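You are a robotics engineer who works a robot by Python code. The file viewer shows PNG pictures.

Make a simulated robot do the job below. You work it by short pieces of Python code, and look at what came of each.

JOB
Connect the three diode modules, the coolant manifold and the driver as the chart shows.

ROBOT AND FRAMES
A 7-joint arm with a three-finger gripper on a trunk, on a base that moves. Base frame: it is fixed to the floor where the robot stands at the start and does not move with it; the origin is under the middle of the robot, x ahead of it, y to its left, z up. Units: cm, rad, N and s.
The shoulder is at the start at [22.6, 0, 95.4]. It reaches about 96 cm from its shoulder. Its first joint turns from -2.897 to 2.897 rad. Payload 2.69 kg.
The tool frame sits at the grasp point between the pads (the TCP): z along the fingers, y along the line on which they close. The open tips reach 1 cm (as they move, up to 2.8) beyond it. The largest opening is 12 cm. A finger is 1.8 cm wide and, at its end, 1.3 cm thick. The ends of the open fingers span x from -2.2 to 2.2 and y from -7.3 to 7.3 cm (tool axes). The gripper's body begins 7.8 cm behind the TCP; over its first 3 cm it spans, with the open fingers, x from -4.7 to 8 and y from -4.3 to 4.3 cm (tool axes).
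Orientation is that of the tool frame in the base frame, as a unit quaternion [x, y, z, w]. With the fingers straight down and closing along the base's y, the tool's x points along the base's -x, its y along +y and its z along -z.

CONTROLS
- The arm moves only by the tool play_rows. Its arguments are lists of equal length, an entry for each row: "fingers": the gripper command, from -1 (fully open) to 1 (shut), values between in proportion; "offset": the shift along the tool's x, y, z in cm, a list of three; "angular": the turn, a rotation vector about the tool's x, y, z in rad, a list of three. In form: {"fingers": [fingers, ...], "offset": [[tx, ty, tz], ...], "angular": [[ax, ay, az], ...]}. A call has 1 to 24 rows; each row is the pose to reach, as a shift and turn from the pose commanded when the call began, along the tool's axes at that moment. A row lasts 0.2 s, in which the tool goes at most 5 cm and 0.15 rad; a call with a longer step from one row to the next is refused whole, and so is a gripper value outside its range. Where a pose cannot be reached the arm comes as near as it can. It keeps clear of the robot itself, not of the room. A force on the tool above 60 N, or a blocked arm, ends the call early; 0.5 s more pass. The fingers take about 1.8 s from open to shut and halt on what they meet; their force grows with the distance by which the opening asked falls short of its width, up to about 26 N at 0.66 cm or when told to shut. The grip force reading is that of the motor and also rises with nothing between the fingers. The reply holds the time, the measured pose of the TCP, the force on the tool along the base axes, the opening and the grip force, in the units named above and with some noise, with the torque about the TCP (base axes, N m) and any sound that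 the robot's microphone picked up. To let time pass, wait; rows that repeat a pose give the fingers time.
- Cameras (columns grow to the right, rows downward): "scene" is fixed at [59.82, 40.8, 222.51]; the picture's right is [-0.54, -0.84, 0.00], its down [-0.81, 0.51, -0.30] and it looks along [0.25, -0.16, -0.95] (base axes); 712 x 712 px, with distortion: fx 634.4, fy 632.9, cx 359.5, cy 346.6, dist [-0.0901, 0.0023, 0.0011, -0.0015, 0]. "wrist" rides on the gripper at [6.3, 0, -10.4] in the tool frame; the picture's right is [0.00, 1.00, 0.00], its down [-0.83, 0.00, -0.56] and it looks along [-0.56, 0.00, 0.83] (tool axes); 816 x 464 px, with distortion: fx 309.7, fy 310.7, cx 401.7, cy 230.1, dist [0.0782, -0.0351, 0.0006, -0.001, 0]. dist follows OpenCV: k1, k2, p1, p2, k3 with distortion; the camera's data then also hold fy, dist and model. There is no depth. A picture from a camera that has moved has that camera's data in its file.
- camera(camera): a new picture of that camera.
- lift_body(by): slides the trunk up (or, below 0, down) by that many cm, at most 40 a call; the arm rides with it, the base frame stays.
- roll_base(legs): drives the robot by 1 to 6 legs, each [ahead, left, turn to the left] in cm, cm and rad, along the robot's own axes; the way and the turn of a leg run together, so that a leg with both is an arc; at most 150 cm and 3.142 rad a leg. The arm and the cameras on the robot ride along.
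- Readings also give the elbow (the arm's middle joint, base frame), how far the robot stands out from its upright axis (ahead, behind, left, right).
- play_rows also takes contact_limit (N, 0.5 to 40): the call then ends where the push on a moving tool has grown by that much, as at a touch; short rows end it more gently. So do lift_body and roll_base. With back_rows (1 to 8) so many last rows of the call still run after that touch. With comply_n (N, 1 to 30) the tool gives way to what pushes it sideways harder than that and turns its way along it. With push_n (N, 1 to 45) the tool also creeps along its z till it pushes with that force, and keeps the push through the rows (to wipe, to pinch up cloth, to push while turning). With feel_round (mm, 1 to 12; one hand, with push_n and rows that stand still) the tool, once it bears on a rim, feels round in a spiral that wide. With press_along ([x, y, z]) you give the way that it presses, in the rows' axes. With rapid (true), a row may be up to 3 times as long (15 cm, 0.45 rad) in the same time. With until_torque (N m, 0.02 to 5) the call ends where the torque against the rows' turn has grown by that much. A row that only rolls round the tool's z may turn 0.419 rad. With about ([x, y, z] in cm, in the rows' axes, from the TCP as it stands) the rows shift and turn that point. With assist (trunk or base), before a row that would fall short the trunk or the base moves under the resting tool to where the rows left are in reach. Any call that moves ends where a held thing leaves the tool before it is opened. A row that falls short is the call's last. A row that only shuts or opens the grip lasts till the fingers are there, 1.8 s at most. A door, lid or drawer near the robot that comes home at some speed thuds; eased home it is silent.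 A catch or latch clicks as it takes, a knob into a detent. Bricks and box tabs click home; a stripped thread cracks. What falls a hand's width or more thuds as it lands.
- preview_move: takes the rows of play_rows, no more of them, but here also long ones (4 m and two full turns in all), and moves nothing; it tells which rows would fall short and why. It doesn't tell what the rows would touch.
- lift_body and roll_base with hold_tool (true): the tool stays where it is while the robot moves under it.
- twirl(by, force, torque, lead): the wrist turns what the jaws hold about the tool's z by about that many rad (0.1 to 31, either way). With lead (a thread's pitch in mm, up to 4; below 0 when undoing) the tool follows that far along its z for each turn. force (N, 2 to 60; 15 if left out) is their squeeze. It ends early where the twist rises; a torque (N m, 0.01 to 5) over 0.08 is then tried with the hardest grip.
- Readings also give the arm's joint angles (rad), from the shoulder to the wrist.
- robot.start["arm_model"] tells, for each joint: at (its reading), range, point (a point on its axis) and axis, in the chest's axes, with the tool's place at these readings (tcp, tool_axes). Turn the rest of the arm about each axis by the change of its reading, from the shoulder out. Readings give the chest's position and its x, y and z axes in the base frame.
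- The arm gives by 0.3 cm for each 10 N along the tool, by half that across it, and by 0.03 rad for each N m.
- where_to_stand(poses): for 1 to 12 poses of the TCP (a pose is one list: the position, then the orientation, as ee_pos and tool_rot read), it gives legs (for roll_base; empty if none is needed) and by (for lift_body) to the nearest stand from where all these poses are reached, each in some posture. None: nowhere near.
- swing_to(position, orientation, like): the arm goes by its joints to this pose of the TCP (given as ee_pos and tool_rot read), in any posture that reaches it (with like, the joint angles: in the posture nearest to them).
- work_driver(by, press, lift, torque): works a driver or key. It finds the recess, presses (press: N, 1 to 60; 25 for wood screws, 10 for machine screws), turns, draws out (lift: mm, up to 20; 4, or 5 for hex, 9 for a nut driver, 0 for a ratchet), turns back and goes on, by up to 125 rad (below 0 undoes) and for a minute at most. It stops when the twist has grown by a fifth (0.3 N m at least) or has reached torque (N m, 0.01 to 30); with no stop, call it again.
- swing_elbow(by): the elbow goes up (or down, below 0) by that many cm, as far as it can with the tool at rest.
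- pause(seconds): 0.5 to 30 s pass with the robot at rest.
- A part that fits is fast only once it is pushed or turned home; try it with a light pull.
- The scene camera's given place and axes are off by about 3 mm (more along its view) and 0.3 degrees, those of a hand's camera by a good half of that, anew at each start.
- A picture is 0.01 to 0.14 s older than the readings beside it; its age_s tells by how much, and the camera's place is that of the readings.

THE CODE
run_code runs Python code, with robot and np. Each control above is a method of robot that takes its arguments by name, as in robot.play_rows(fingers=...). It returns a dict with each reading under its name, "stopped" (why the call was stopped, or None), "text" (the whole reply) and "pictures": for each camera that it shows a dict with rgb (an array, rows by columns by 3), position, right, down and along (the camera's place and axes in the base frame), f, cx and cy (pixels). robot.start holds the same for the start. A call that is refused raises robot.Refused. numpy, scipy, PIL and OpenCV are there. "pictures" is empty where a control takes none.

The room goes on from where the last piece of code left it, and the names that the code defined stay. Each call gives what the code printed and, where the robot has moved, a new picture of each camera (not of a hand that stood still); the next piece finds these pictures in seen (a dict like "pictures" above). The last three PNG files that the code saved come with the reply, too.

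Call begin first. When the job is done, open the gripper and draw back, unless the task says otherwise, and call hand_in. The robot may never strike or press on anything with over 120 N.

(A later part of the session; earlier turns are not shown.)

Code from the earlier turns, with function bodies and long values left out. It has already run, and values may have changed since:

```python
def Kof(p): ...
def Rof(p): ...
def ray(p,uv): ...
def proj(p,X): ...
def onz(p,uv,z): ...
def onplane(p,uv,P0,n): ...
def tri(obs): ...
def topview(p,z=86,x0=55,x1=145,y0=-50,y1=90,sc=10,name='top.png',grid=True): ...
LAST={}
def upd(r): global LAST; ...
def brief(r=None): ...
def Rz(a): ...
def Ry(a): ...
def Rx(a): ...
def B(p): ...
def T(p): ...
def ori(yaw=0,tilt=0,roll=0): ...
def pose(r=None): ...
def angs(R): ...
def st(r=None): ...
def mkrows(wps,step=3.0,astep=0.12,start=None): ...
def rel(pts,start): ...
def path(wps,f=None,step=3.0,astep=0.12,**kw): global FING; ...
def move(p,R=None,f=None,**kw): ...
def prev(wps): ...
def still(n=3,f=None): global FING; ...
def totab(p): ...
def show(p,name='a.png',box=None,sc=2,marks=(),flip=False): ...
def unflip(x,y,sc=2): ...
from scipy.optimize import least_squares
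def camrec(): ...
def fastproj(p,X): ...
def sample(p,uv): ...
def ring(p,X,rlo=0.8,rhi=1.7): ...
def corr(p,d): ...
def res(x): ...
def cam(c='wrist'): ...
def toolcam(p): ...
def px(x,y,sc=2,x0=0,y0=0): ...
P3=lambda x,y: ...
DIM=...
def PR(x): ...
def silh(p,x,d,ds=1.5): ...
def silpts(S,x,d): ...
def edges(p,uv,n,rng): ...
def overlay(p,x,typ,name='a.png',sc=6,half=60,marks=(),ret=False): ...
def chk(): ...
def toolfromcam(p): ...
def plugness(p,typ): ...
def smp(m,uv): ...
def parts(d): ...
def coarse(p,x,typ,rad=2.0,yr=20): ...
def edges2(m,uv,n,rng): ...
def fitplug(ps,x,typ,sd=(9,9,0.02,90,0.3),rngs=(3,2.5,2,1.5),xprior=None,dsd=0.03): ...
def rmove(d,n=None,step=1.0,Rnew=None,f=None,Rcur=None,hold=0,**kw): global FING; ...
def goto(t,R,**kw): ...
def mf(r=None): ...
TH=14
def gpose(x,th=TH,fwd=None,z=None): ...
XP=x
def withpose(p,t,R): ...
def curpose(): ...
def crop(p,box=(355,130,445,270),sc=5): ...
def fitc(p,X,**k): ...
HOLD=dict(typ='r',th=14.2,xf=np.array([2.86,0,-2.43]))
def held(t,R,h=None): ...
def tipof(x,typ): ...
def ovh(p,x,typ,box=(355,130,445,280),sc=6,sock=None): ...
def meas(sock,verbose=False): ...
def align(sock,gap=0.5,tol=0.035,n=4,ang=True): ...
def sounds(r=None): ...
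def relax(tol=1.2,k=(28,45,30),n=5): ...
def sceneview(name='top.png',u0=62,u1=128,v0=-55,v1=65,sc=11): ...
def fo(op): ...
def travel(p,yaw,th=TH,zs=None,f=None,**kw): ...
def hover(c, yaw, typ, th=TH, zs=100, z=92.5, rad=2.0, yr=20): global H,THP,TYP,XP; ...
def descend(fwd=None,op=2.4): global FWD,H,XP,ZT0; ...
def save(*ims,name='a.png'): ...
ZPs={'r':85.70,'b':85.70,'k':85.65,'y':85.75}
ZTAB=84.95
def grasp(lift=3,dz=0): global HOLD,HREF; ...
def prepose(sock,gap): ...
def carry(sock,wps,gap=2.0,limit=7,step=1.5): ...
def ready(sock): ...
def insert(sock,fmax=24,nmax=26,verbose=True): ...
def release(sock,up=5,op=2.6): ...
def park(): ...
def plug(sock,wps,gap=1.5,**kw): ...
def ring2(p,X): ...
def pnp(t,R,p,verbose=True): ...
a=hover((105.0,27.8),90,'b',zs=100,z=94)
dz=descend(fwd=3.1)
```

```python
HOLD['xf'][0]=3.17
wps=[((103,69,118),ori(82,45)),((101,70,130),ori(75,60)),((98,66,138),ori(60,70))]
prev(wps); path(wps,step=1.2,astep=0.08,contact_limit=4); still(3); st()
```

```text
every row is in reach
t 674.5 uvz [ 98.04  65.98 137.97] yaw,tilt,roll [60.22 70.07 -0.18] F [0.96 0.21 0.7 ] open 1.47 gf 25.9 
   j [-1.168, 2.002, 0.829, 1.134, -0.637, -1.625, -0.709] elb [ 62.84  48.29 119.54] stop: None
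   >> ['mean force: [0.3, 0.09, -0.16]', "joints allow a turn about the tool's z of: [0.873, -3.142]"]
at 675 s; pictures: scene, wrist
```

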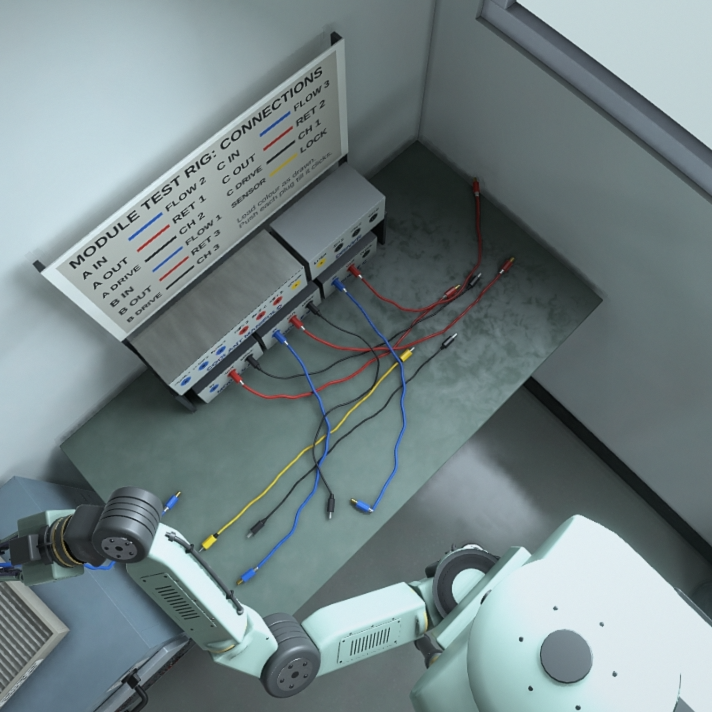

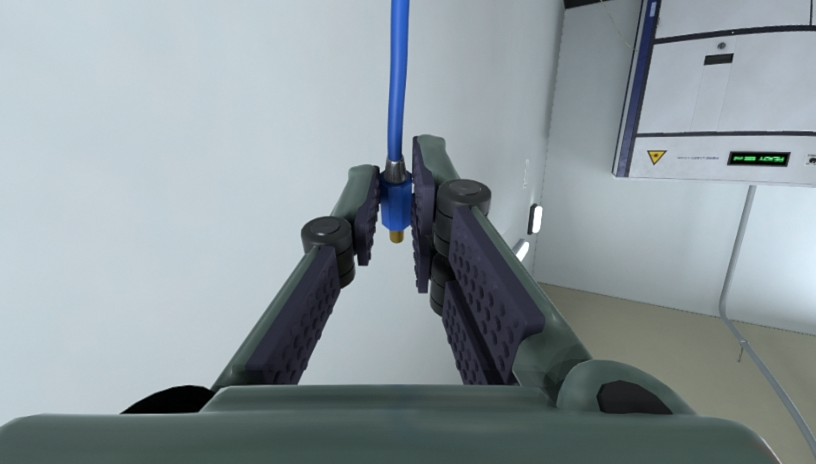

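```python
wps=[((97,57,147),ori(45,78)),((86,55,149),ori(25,82)),((76,54,148),ori(20,82))]
wps2=[((76,54,142),ori(15,80)),((80,51,138),ori(5,72)),((90,43,126),ori(-15,50)),((98,35,110),ori(-15,28)),((102,30,99),ori(-5,14))]
prev(wps); path(wps,step=0.8,astep=0.06); still(10); st(); prev(wps2)
```

```text
every row is in reach
t 687.1 uvz [ 76.05  54.16 147.98] yaw,tilt,roll [19.88 81.6   0.08] F [-0.71  0.04 -0.9 ] open 1.47 gf 26.2 
   j [-1.47, 1.878, 0.091, 1.55, -1.194, -1.749, -0.3] elb [ 51.63  53.4  115.92] stop: None
   >> ['mean force: [0.03, -0.04, -0.45]', "joints allow a turn about the tool's z of: [3.316, -2.793]"]
every row is in reach
at 688 s; pictures: scene, wrist
```

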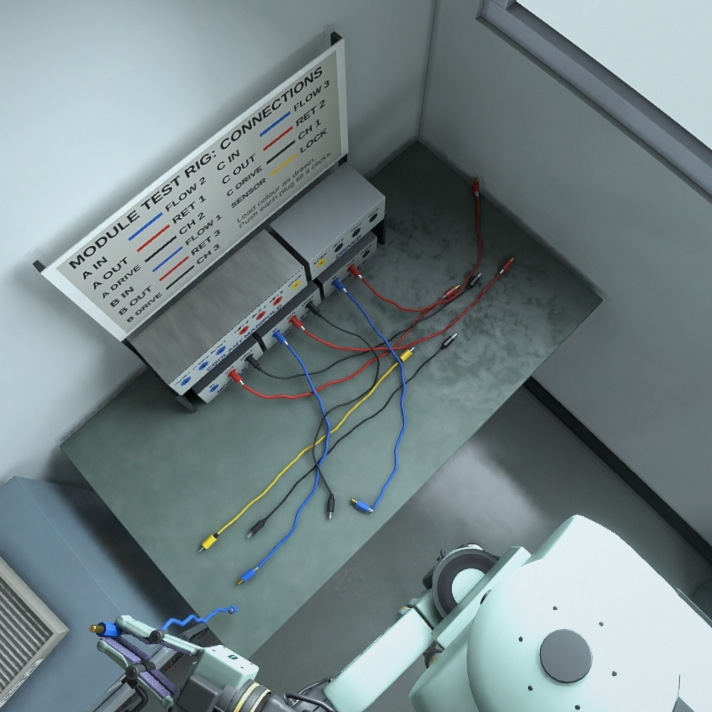

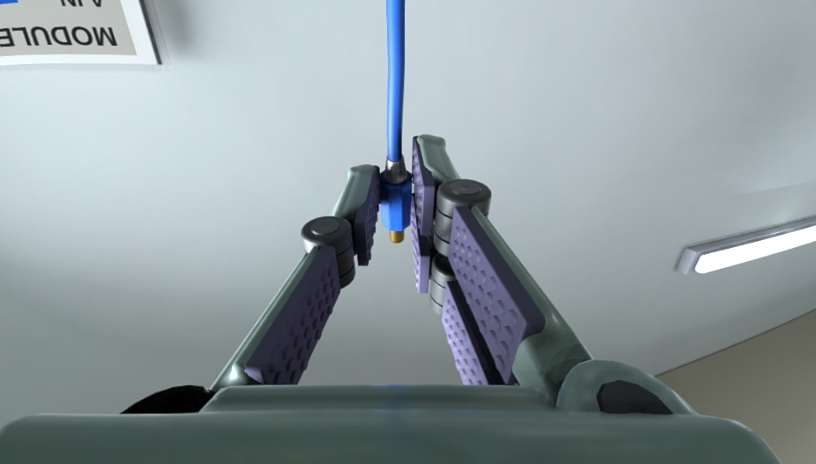

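```python
wps2=[((77,54,142),ori(15,80)),((83,54,137),ori(5,70)),((94,50,124),ori(-10,48)),((100,40,109),ori(-20,28)),((102,31,99),ori(-10,14))]
path(wps2,step=1.2,astep=0.07,contact_limit=5); still(3); st()
if carry('A_IN',[(104.5,28.8,95,0)],gap=1.5): save(ready('A_IN'))
```

```text
t 720.3 uvz [102.1   31.1   99.15] yaw,tilt,roll [-10.07  14.36   0.06] F [-0.9   0.08 -0.1 ] open 1.47 gf 26.5 
   j [-1.051, 1.672, 1.143, 1.676, -1.606, -1.759, -0.461] elb [ 68.53  49.73 107.41] stop: None
   >> ['mean force: [-0.01, 0.11, -0.22]', "joints allow a turn about the tool's z of: [3.316, -2.443]"]
carried [105.61  28.69  92.68] [-0.14 13.84 -0.1 ] [-0.59 -0.01 -0.14] 1.47 elbow [ 71.3   47.8  104.76]
  err [-1.67 -0.1   0.1 ] yaw,pitch [ 0.19 -0.15]
  err [-0.47  0.02 -0.08] yaw,pitch [ 0.16 -0.15]
  err [-0.55 -0.04  0.02] yaw,pitch [ 0.16 -0.15]
  err [-0.48  0.03  0.01] yaw,pitch [ 0.16 -0.17]
at 728 s; pictures: scene, wrist, a.png
```

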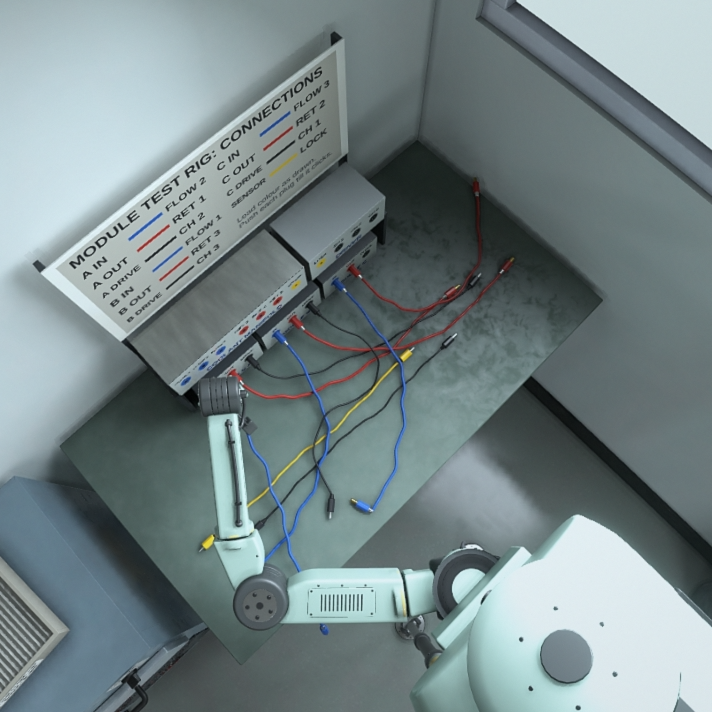

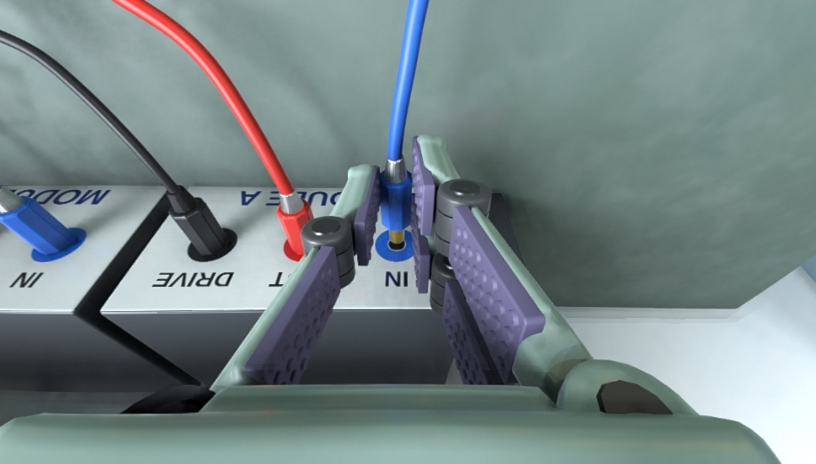

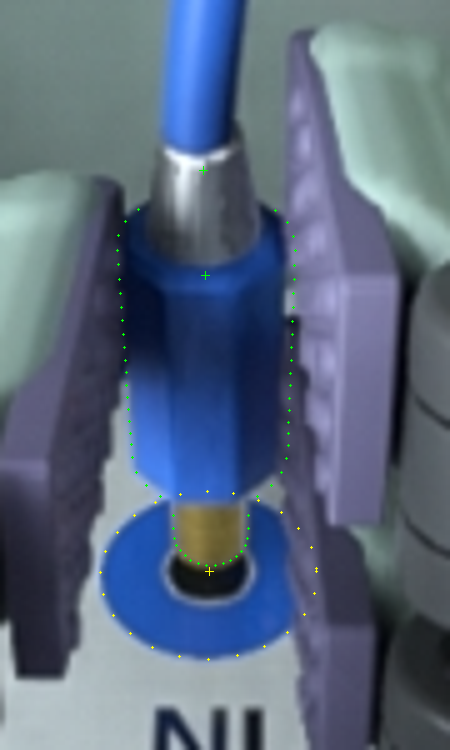

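```python
if insert('A_IN',verbose=False):
    a=release('A_IN'); travel((95,5,108),0,14,zs=108,f=0); travel((85,-15,110),0,14,zs=110); still(1); st(); S=sceneview(u0=52)
```

```text
INSERT A_IN snapped err [1.45 0.03 0.01] T [0.02 0.36 0.02]
pull test [ 4.32  0.51 -0.21] depth 1.49 -> 1.48 []
released []
t 763.9 uvz [ 85.24 -15.22 109.96] yaw,tilt,roll [ 0.23 13.75  0.09] F [ 0.86 -0.28 -0.4 ] open 6.02 gf 0.1 
   j [-0.052, 2.094, 1.257, 1.532, -1.855, -1.874, -1.567] elb [ 78.83  18.74 120.96] stop: None
   >> ['mean force: [0.13, 0.33, 0.21]', "joints allow a turn about the tool's z of: [4.538, -1.396]"]
at 764 s; pictures: scene, wrist, top.png
```

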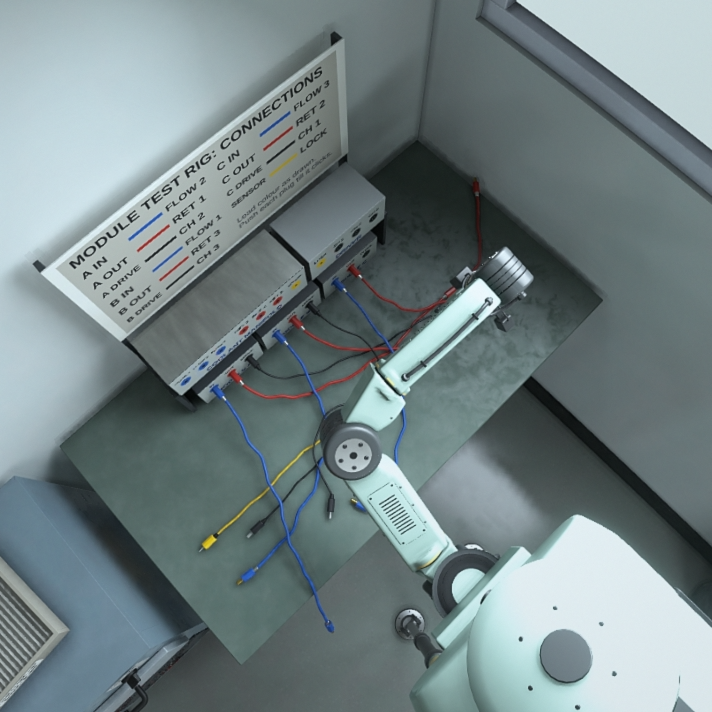

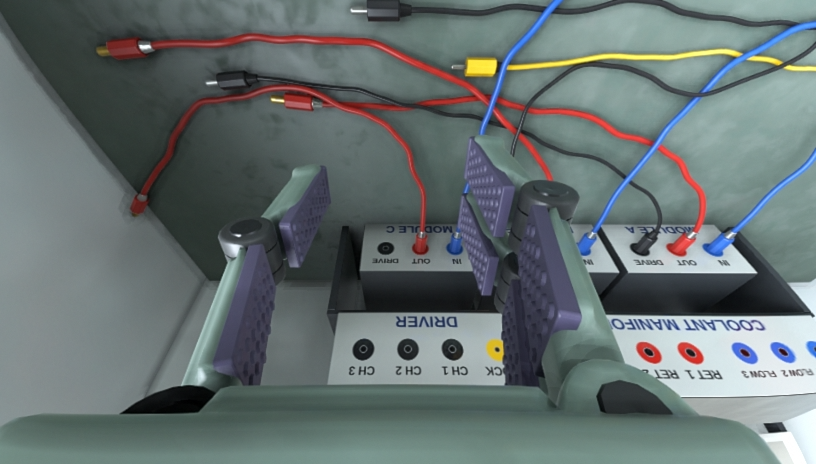

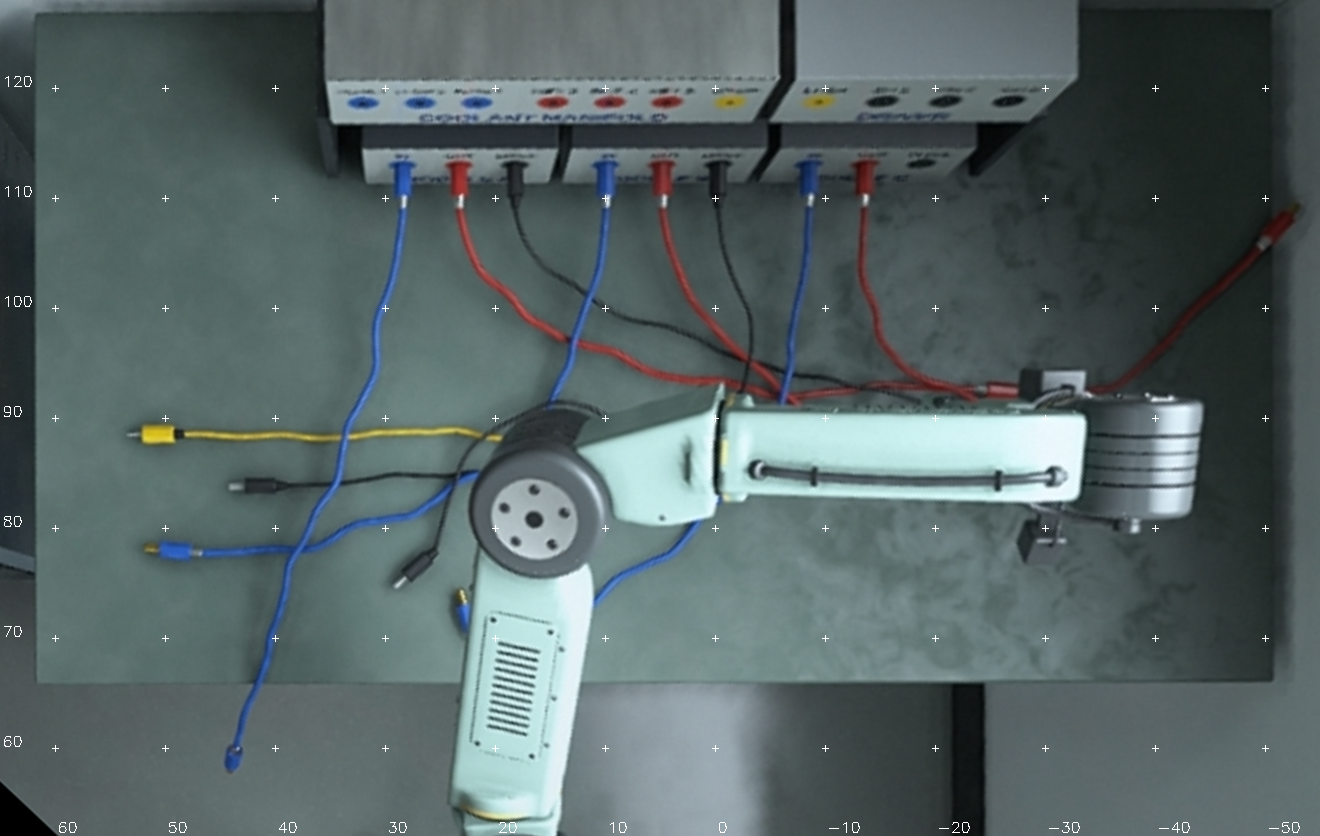

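```python
travel((88,10,108),0,10,zs=108)
r=upd(robot.roll_base(legs=[[0,-15,0]])); print(T(r['robot x, y, heading'][:2]+[0]),r['stopped'])
wps=[((82,25,102),ori(-10,0)),((71,40,99),ori(-15,0)),((71,40,93),ori(-15,0))]
prev(wps+[((71,40,87.8),ori(-15,0))]); path(wps,f=fo(4)); still(2); st()
t,R,H=curpose(); topview(H,85.6,60,82,28,52,30,'top.png')
```

```text
[25.63  5.22  0.  ] None
every row is in reach
t 773.1 uvz [71.19 39.89 92.89] yaw,tilt,roll [-15.13   0.01  -0.23] F [-0.1  -0.49 -0.8 ] open 3.97 gf 0.0 
   j [-2.03, 1.796, 1.307, 2.023, -1.894, -1.703, 0.227] elb [ 35.49  37.79 110.7 ] stop: None
   >> ['mean force: [0.24, -0.18, 0.17]', "joints allow a turn about the tool's z of: [2.793, -0.873]"]
at 773 s; pictures: scene, wrist, top.png
```

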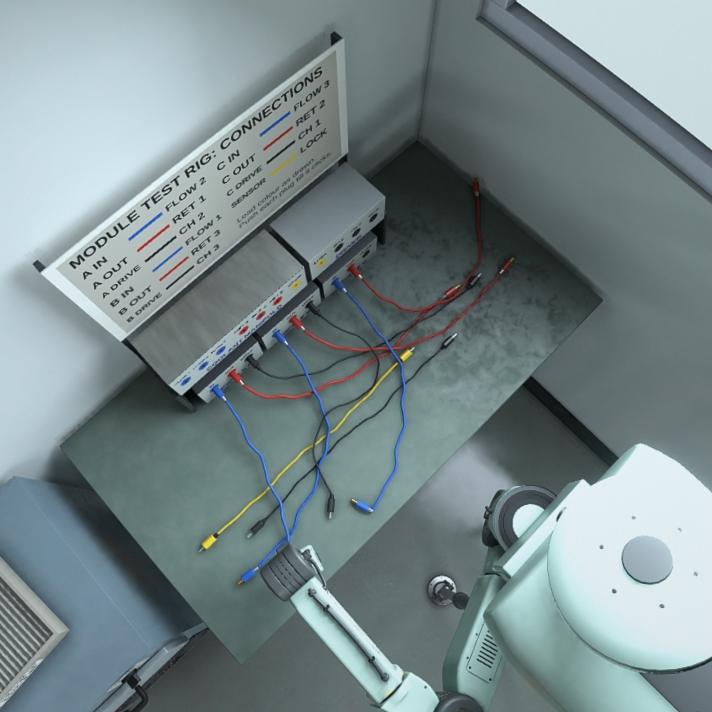

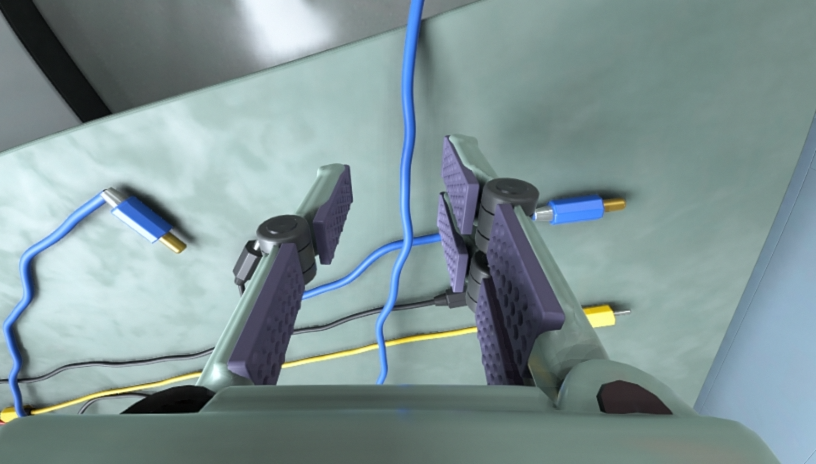

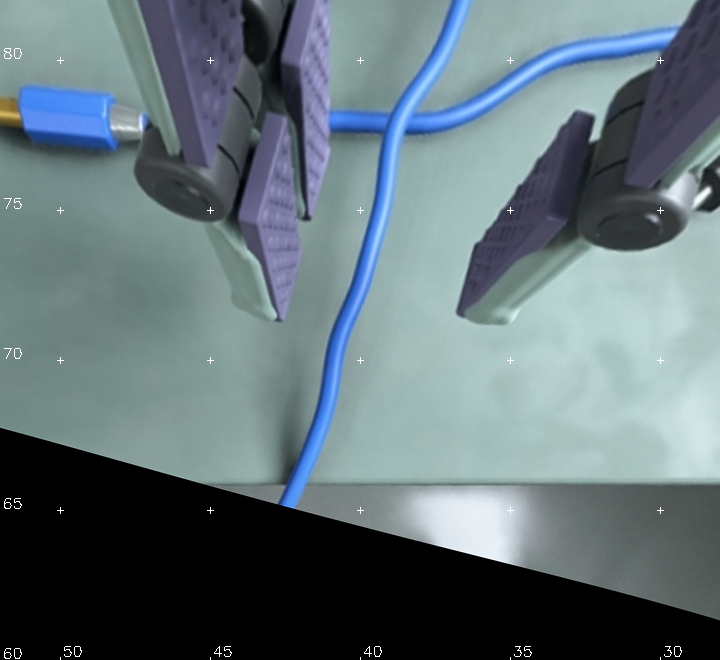

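```python
goto((69.8,40.8,88.1),ori(-13,0),step=0.5,contact_limit=4); still(5,f=fo(0.3)); st()
rmove([0,0,3],step=0.5,hold=2); print(LAST['opening'],mf())
wps=[((73,38,98),ori(-5,0)),((77,28,101),ori(25,0)),((78,16,101),ori(55,0))]
prev(wps); path(wps,step=1.0,astep=0.06,contact_limit=4); still(3); st()
```

```text
t 777.5 uvz [69.7  40.77 88.2 ] yaw,tilt,roll [-13.18   0.23   0.23] F [-0.04  0.31  0.5 ] open 0.49 gf 8.2 
   j [-2.082, 1.738, 1.396, 2.075, -1.799, -1.635, 0.218] elb [ 33.73  37.58 108.58] stop: None
   >> ['mean force: [0.11, -0.05, -0.04]', "joints allow a turn about the tool's z of: [2.793, -1.396]"]
0.49 [ 0.11 -0.38 -0.25]
every row is in reach
t 794.5 uvz [ 78.16  16.03 101.02] yaw,tilt,roll [54.87 -0.    0.  ] F [-0.22 -0.57 -0.5 ] open 0.49 gf 7.9 
   j [-1.587, 1.943, 1.051, 2.197, -2.182, -1.733, -1.716] elb [ 50.34  38.1  116.65] stop: None
   >> ['mean force: [-0.36, -0.73, -0.57]', "joints allow a turn about the tool's z of: [4.887, 0.0]"]
at 795 s; pictures: scene, wrist
```

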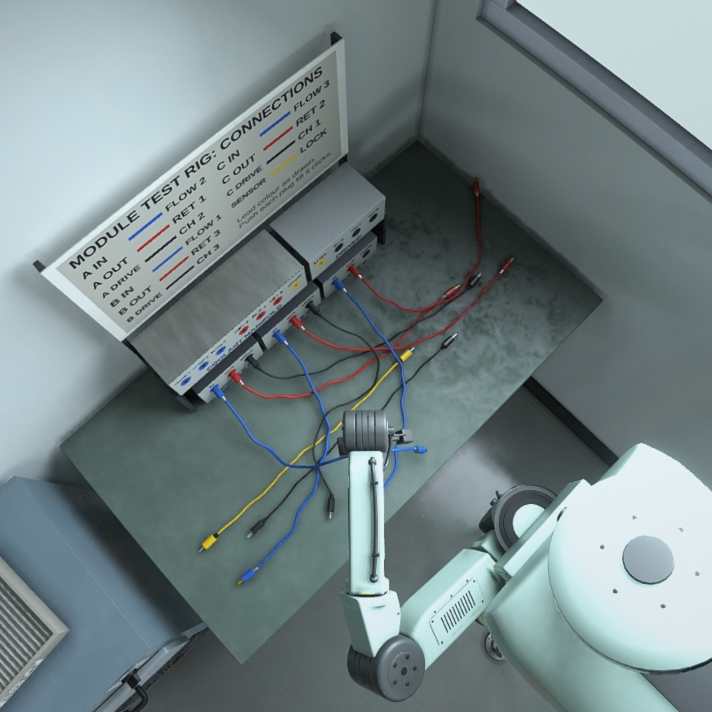

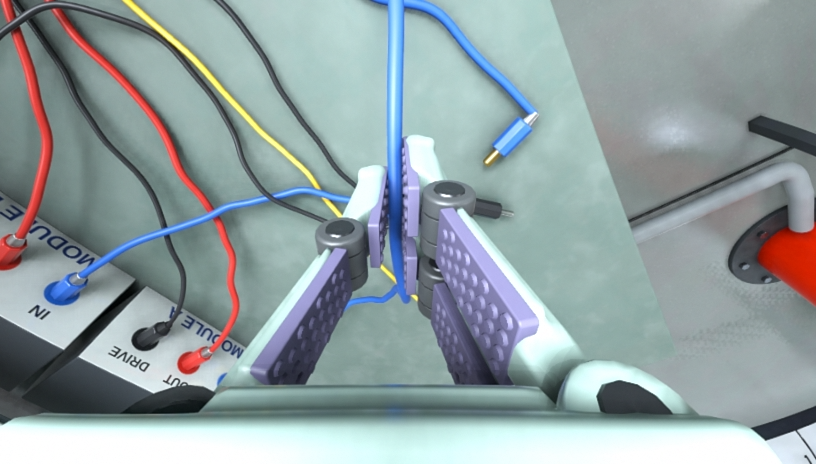

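```python
wps=[((80,8,99),ori(58,0)),((81,7,93),ori(62,0)),((81,7,89.5),ori(65,0))]
prev(wps); path(wps,step=0.8,astep=0.06,contact_limit=4); still(3); st()
still(4,f=fo(3)); rmove([0,0,8],step=1); travel((74,-4,98),-20,0,zs=98,f=fo(7)); still(2); st()
t,R,H=curpose(); topview(H,85.7,62,92,-25,20,22,'top.png')
```

```text
every row is in reach
t 802.9 uvz [80.95  6.97 89.51] yaw,tilt,roll [64.89  0.07  0.09] F [-1.04 -0.61  0.1 ] open 0.49 gf 7.5 
   j [-1.283, 1.868, 1.337, 2.339, -1.944, -1.531, -2.208] elb [ 61.14  37.   113.42] stop: None
   >> ['mean force: [0.12, 0.03, -0.02]', "joints allow a turn about the tool's z of: [5.236, -0.873]"]
t 810.4 uvz [73.85 -3.9  98.11] yaw,tilt,roll [-19.95  -0.11  -0.12] F [0.37 0.33 0.9 ] open 7.04 gf 0.0 
   j [-0.939, 1.836, 0.997, 2.367, -2.178, -1.751, -1.21] elb [ 70.9   31.18 113.35] stop: None
   >> ['mean force: [-0.01, -0.04, -0.21]', "joints allow a turn about the tool's z of: [4.363, -1.92]"]
at 810 s; pictures: scene, wrist, top.png
```

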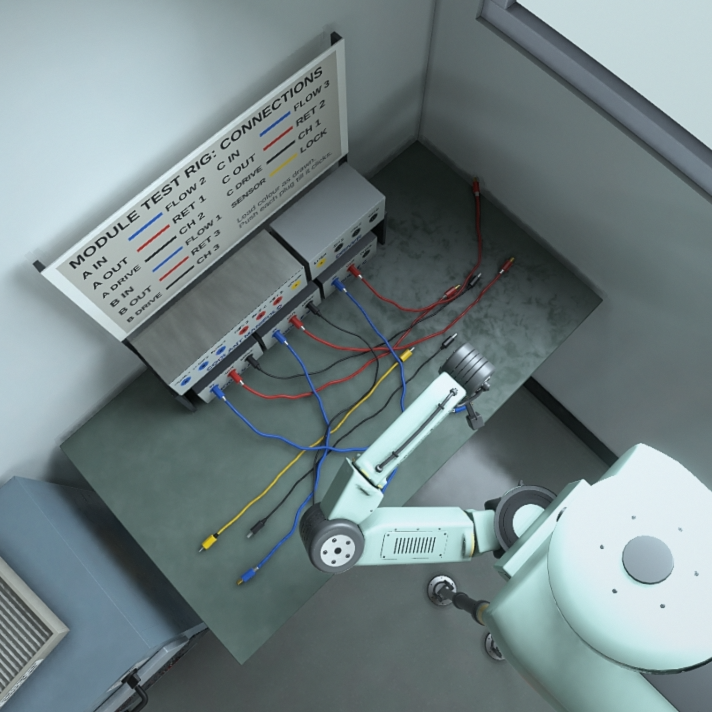

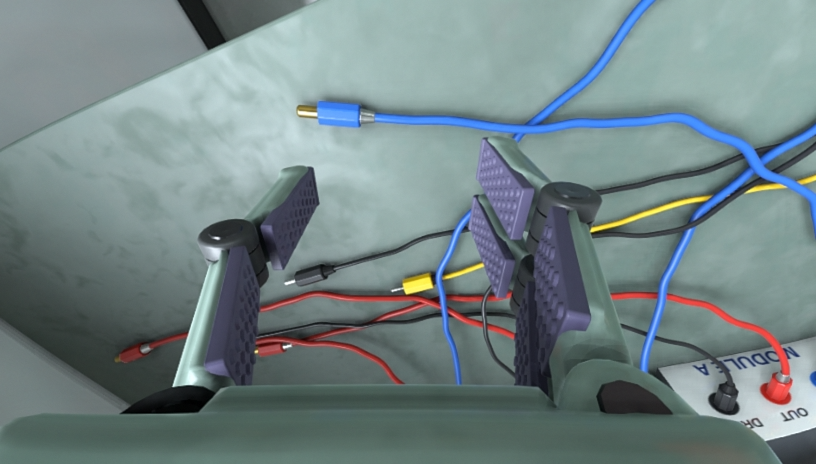

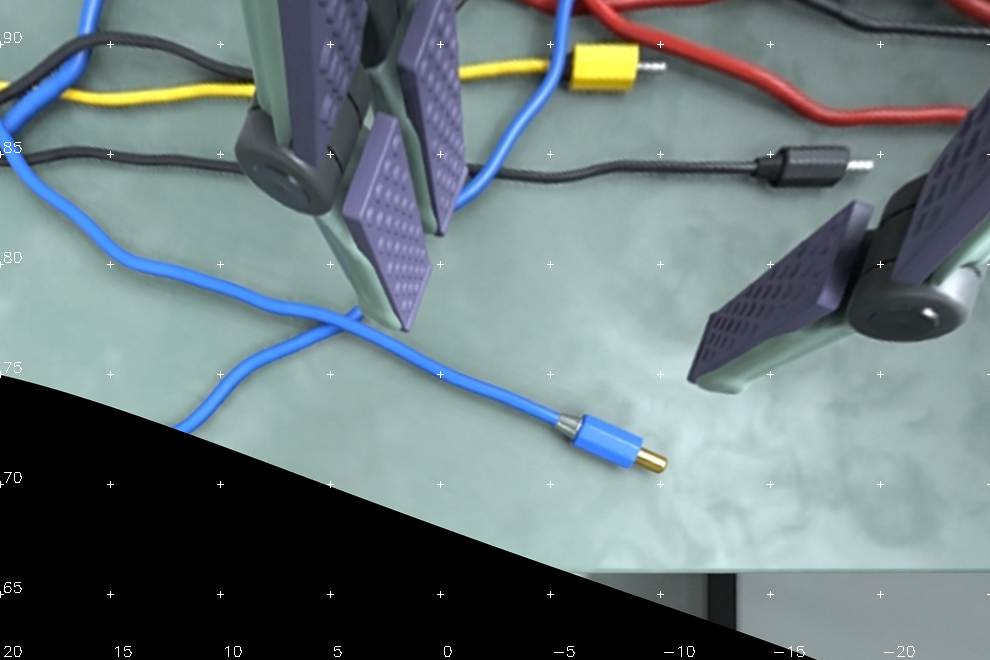

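```python
def fitlying(ps,x,typ,rngs=(3,2.5,2,1.5),psd=4):
    x=np.array(x,float); d0=DIM[typ]; d=dict(d0); ms=[plugness(p,typ) for p in ps]
    mk=lambda y:np.r_[y[0],y[1],ZPs[typ]+max(0,2.75*np.sin(np.radians(y[3]))),y[2],y[3],0]
    y=np.r_[x[0],x[1],x[3],x[4],d['w']]
    for rng in rngs:
        data=[]
        for p,m in zip(ps,ms):
            S=silh(p,x,d,1.0); S=S[S[:,0]==0]; uv=fastproj(p,silpts(S,x,d)); o,g=edges2(m,uv,S[:,4:6],rng)
            data.append((p,S,uv+S[:,4:6]*o[:,None],np.clip(g/0.15,0.02,1)))
        def rs(y):
            dd=dict(d0,w=y[4]); xx=mk(y)
            r=np.concatenate([w*((fastproj(p,silpts(S,xx,dd))-t)*S[:,4:6]).sum(1) for p,S,t,w in data])
            r=np.sign(r)*.5*np.sqrt(np.log1p((r/.5)**2))
            return np.concatenate([r,[y[3]/psd,(y[4]-d0['w'])/0.03]])
        f=least_squares(rs,y,x_scale=[.1,.1,2,2,.1]); y=f.x; x=mk(y); d=dict(d0,w=y[4])
    return x,np.array([np.mean(np.abs(f.fun[:-2])<0.35),y[4]])
tp,Rp=gpose(np.r_[71.5,-8.9,85.7,-112,0,0],14,3.1,88.3)
prev([((73,-5,97),ori(-60,7)),(tp+[0,0,5],Rp),(tp,Rp),((78,-2,100),ori(-90,14)),((88,15,108),ori(-45,14)),((100,27,108),ori(0,14)),((109,27.3,107),ori(0,14))])
```

```text
every row is in reach
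at 810 s; pictures: scene, wrist
```

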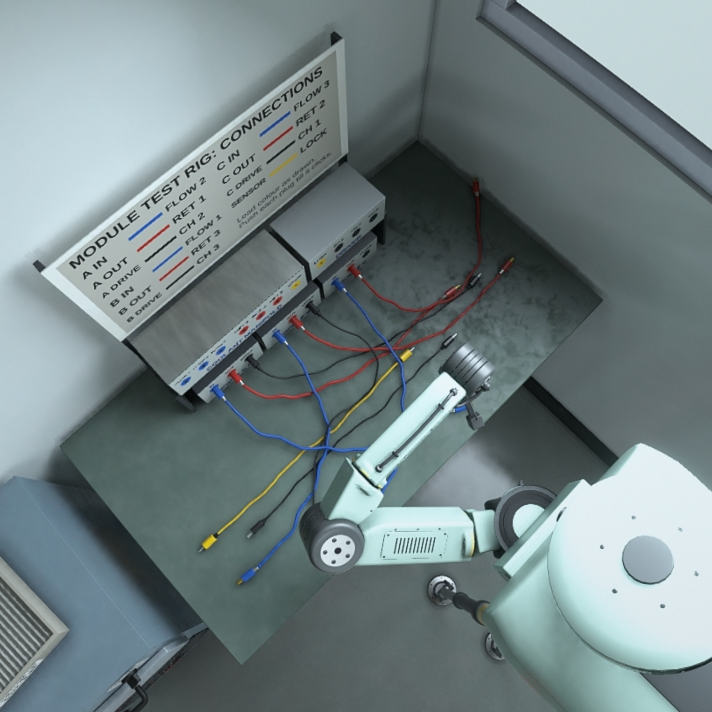

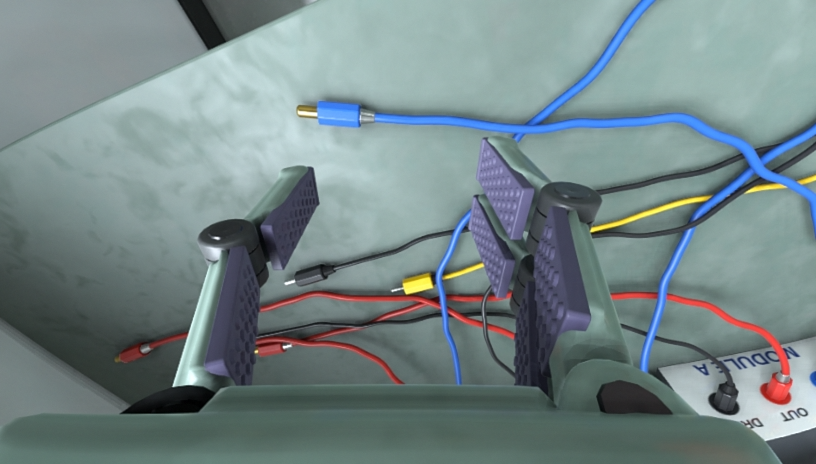

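```python
def descend(fwd=3.1,op=2.4,op0=3.8):
    global XP,H,ZT0,FWD
    th=THP; a=np.radians(th); FWD=fwd; Hh=H
    ZT0=88.27-(2.1*np.sin(np.radians(14))+2.8*np.cos(np.radians(14)))+2.1*abs(np.sin(a))+2.8*np.cos(a)
    xh,qh=fitlying([H],XP,TYP)
    t,R=gpose(xh,th,fwd=FWD,z=ZT0+1.9); goto(t,R,f=fo(op0),hold=2,step=0.8)
    t_,R_,H=curpose(); x,q=fitlying([H],xh,TYP); XP=x; print('hover',xh,qh,'low',x,q)
    XP[4]=(x[4]+xh[4])/2
    t,R=gpose(XP,th,fwd=FWD,z=ZT0+1.9); rmove(t-t_,Rnew=R,Rcur=R_,f=fo(op),hold=3)
    rmove([0,0,-1.55],step=0.2,contact_limit=4)
    if LAST['stopped']: print('early stop',pose()[0])
    for i in range(8):
        rmove([0,0,-0.1],hold=4); F=mf()
        if F[2]>1.3: break
    z=curpose()[0][2]; print('touch z',round(z,2),'expected',round(ZT0,2),F,T(LAST['wrist_torque']))
    rmove([0,0,min(F[2]/22,0.3)+0.02],hold=2)
    return z-ZT0
def grasp(lift=3,dz=0):
    global HOLD,HREF
    still(5,f=1.0); t,R,H1=curpose(); op=LAST['opening']; pt=XP[4] if abs(XP[4])>1.2 else 0
    HOLD=dict(typ=TYP,th=angs(R)[1]*0.5+THP*0.5,xf=np.array([FWD,-0.04,ZTAB+op/2-ZT0-dz+max(0,2.75*np.sin(np.radians(pt)))]),pitch=pt)
    rmove([0,0,lift],step=0.5,hold=3); t,R,HREF=curpose(); print('grasp',op,LAST['opening'],LAST['gripper_force'],mf(),sounds(),HOLD)
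    return np.hstack([ovh(H1,held(*toolfromcam(H1)),TYP,sc=4),ovh(HREF,held(t,R),TYP,sc=4)])
def pick(c,yaw,typ,zs=100,th=TH,z=92.5,**kw):
    a=hover(c,yaw,typ,zs=zs,th=th,z=z)
    if a is None: return False
    dz=descend(**kw)
    if abs(dz)<0.2: save(a,grasp()); return True
    save(a); print('NOT GRASPED'); return False
pick((72,-7.6),-112,'b',zs=98); st()
```

```text
hover [  71.03   -8.84   85.7  -114.07    0.      0.  ] 0.59 [0.93 1.51 2.75] elbow [ 73.24  31.13 101.9 ]
hover [  71.03   -8.84   85.7  -114.07   -0.      0.  ] [0.93 1.51] low [  71.16   -8.84   85.7  -113.99   -0.      0.  ] [0.9  1.51]
touch z 88.23 expected 88.27 [-0.54 -0.26  2.47] [ 0.02 -0.05  0.01]
grasp 1.57 1.57 25.8 [0.13 0.31 0.33] [] {'typ': 'b', 'th': np.float64(13.874624109666168), 'xf': array([ 3.1 , -0.04, -2.53]), 'pitch': 0}
t 827.2 uvz [72.38 -5.99 91.28] yaw,tilt,roll [-114.12   13.8     0.14] F [0.14 0.18 0.  ] open 1.57 gf 25.8 
   j [-0.934, 1.466, 1.094, 2.492, -1.991, -1.714, 0.38] elb [ 72.06  32.32 100.08] stop: None
   >> ['mean force: [0.07, 0.33, 0.33]', "joints allow a turn about the tool's z of: [2.618, -2.793]"]
at 827 s; pictures: scene, wrist, a.png
```

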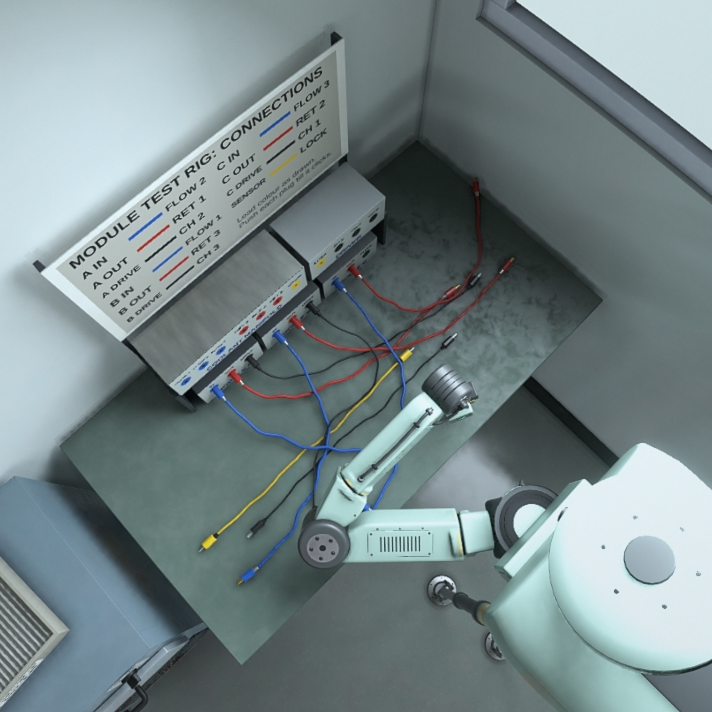

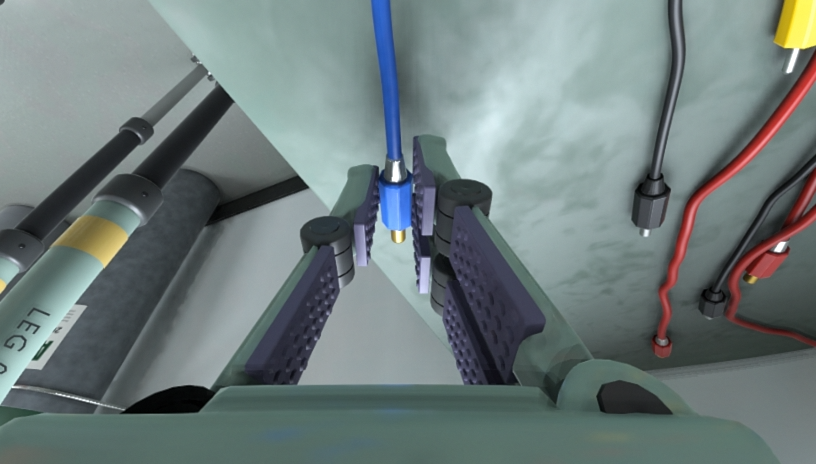

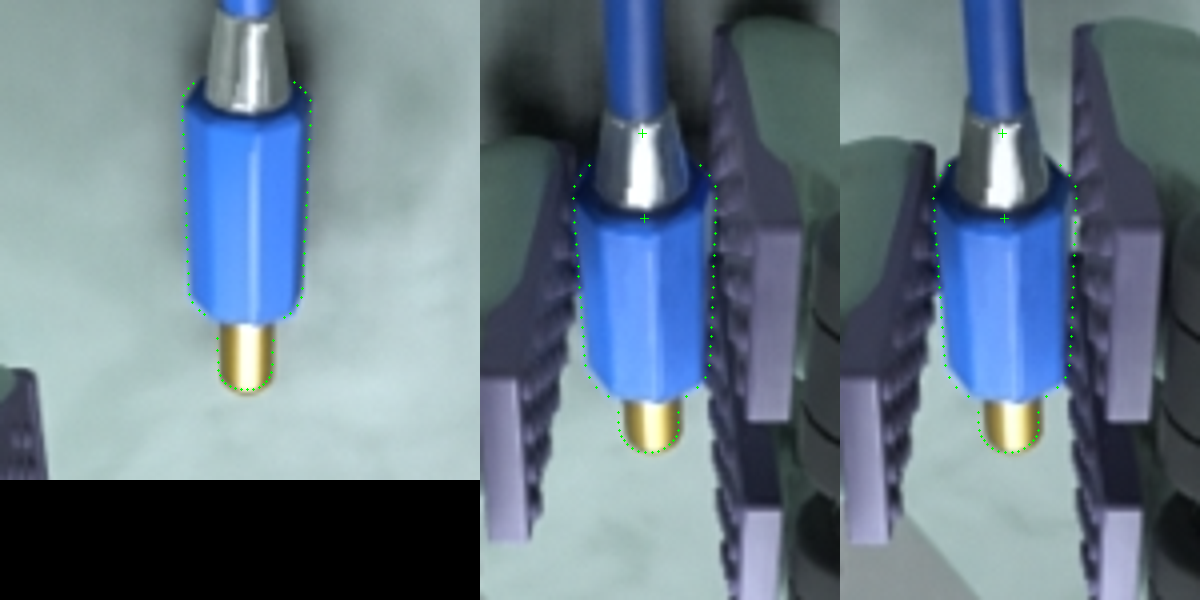

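```python
HOLD['xf'][:2]=[3.14,0.01]
if carry('F2',[(76,-3,101,-105),(84,10,107,-70),(94,24,109,-30),(101,27.3,108,0)]): save(ready('F2')); print(meas('F2',True)[4])
```

```text
carried [105.41  27.21 106.85] [-0.06 13.93 -0.35] [ 0.28 -0.21 -0.33] 1.57 elbow [ 66.6   32.93 115.99]
  err [-1.92 -0.05 -0.17] yaw,pitch [ 0.23 -0.06]
  err [-0.51  0.01  0.04] yaw,pitch [ 0.23 -0.09]
  err [-0.46 -0.01 -0.02] yaw,pitch [ 0.22 -0.05]
pnp [('A_IN', np.float64(0.37)), ('A_OUT', np.float64(0.43)), ('A_DR', np.float64(0.43)), ('B_IN', np.float64(0.3)), ('B_OUT', np.float64(0.43)), ('B_DR', np.float64(0.35)), ('F2', np.float64(0.32)), ('R1', np.float64(1.0)), ('R2', np.float64(1.0)), ('R3', np.float64(1.0))] [-0.13 -0.05  0.02] [-0.01  0.02  0.11] res [ 0.27 -0.35  0.27  0.15  0.18 -0.26 -0.16  0.03 -0.15  0.24  0.22 -0.02 -0.11  0.36 -0.38 -0.72  0.26  0.16 -0.07  0.33]
[-0.47 -0.01 -0.02]
at 853 s; pictures: scene, wrist, a.png
```

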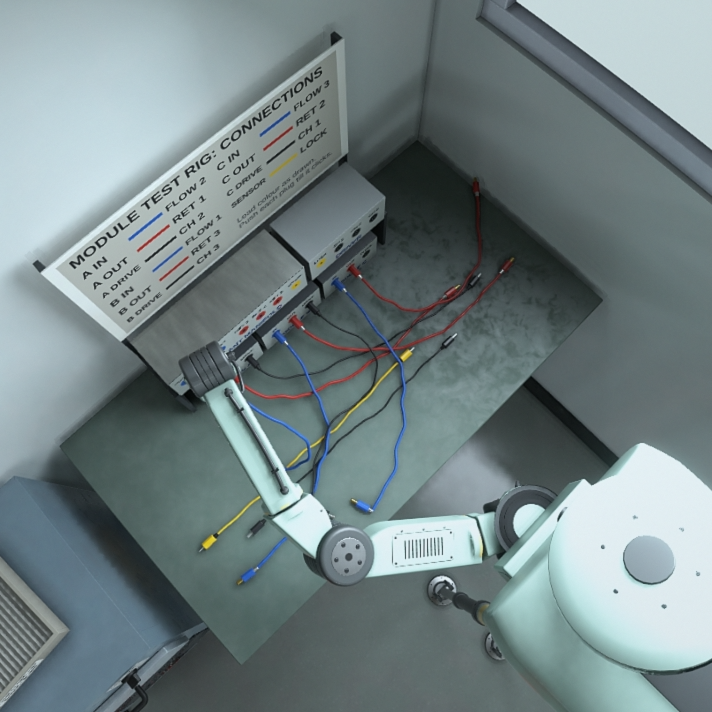

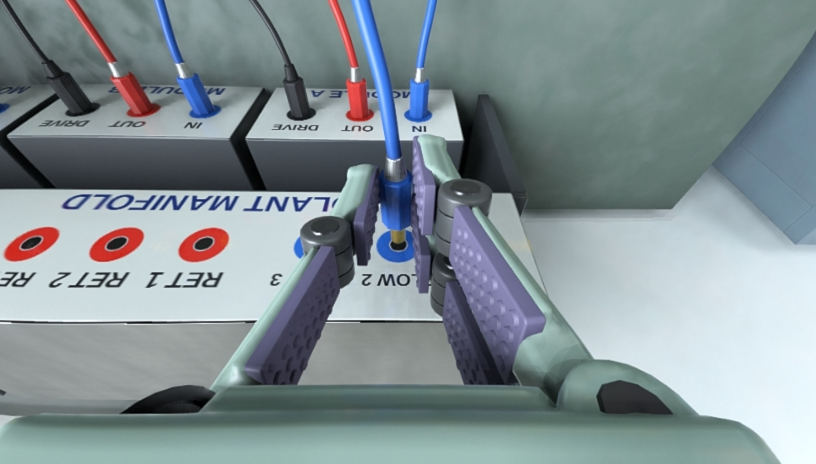

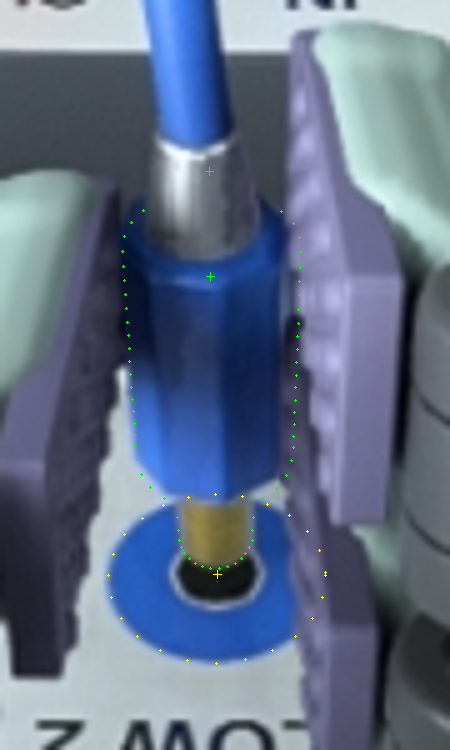

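```python
if insert('F2'):
    a=release('F2'); travel((88,-8,113),0,20,zs=113,f=0); still(1); st(); S=sceneview(u0=60,v0=-20,sc=13)
```

```text
-0.21:0/0.3/-0.3 -0.06:0/0.6/0.0 0.09:0/0.3/0.0 0.22:1/0.5/0.2 0.38:3/0.1/0.3 0.42:3/-0.0/-0.1 0.52:6/-0.1/-0.0 0.70:4/-0.5/-0.7 0.84:4/-0.6/-0.2 0.90:7/-0.4/-0.4 0.98:10/-0.7/-0.7 1.02:12/-1.1/-1.4 1.09:15/-1.7/0.0 1.35:12/-0.2/0.2['heard: snap'] 1.50:13/-1.4/-1.2 1.50:15/-0.3/-0.2
INSERT F2 snapped err [ 1.5  -0.   -0.03] T [-0.04  0.35 -0.06]
pull test [7.21 1.73 0.26] depth 1.49 -> 1.49 []
released []
t 887.9 uvz [ 87.97  -8.11 113.23] yaw,tilt,roll [-0.04 20.02 -0.03] F [ 0.53  0.1  -0.3 ] open 5.96 gf 0.2 
   j [-0.768, 2.08, 0.96, 1.899, -1.93, -1.822, -1.311] elb [ 71.89  24.41 121.52] stop: None
   >> ['mean force: [0.19, -0.06, 0.1]', "joints allow a turn about the tool's z of: [4.363, -1.745]"]
at 888 s; pictures: scene, wrist, top.png
```

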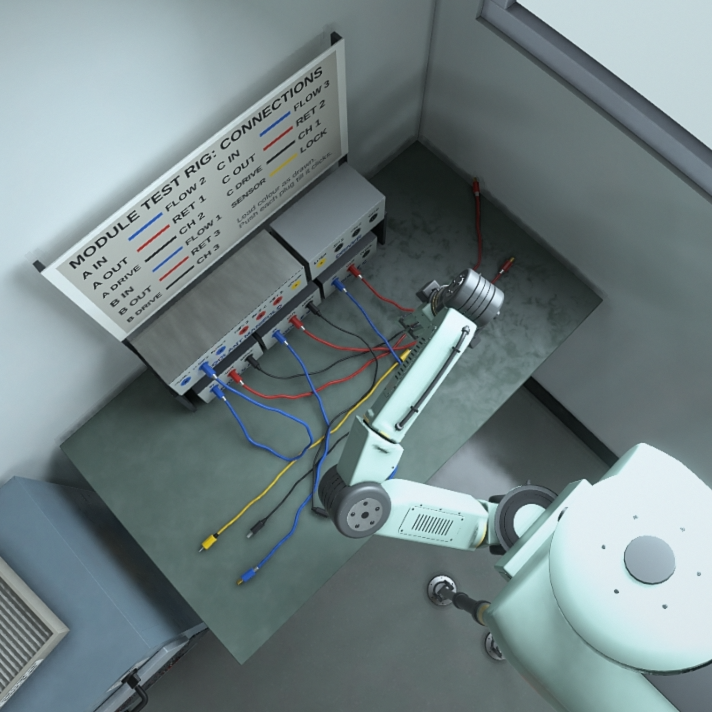

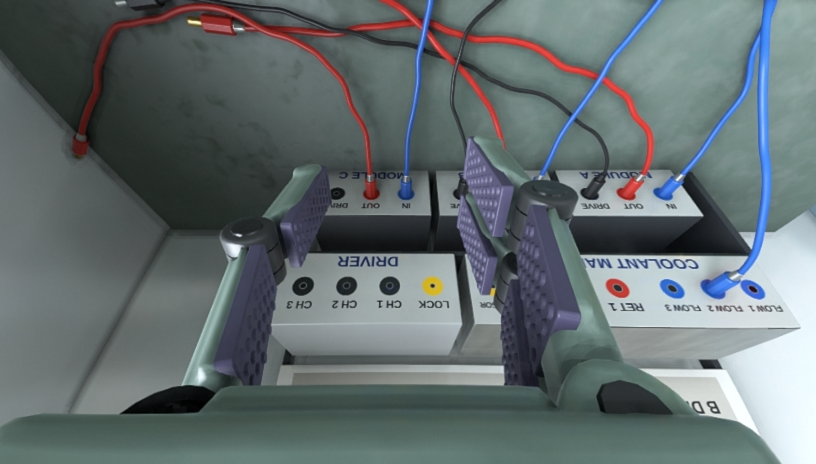

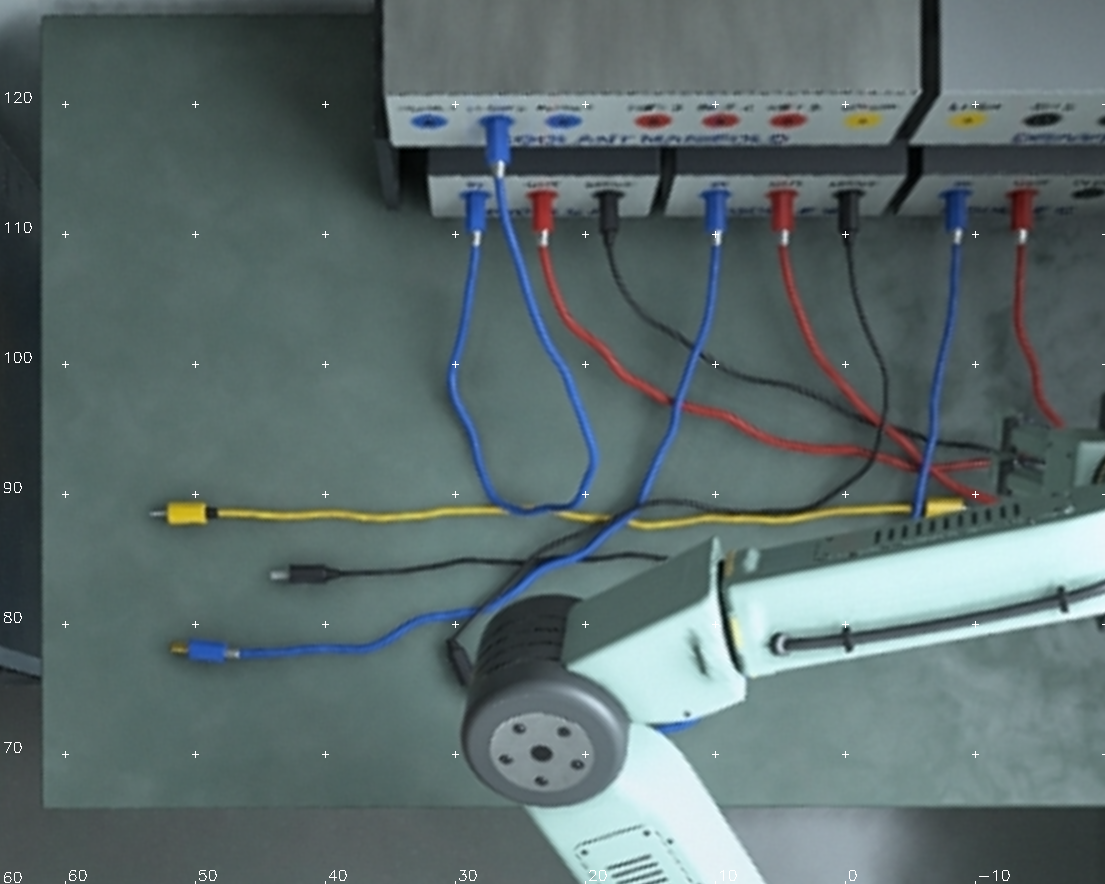

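```python
def look(c,yaw=0,z=98,th=0,zs=110,half=12,sc=25):
    global H
    off=Rz(np.radians(yaw))@[2,0,0]
    travel((c[0]-off[0],c[1]-off[1],z),yaw,th,zs=zs,f=fo(8)); still(2); t,R,H=curpose(); print(t,angs(R),'elbow',T(LAST['elbow']))
    c=np.round(c).astype(int); topview(H,85.7,c[0]-half,c[0]+half,c[1]-half,c[1]+half,sc,'top.png')
path([((78,0,106),ori(0,10))])
look((74,23),0,z=97,zs=104)
```

```text
[71.85 22.9  96.99] [ 0.43 -0.31 -0.03] elbow [ 40.74  38.84 113.2 ]
at 893 s; pictures: scene, wrist, top.png
```

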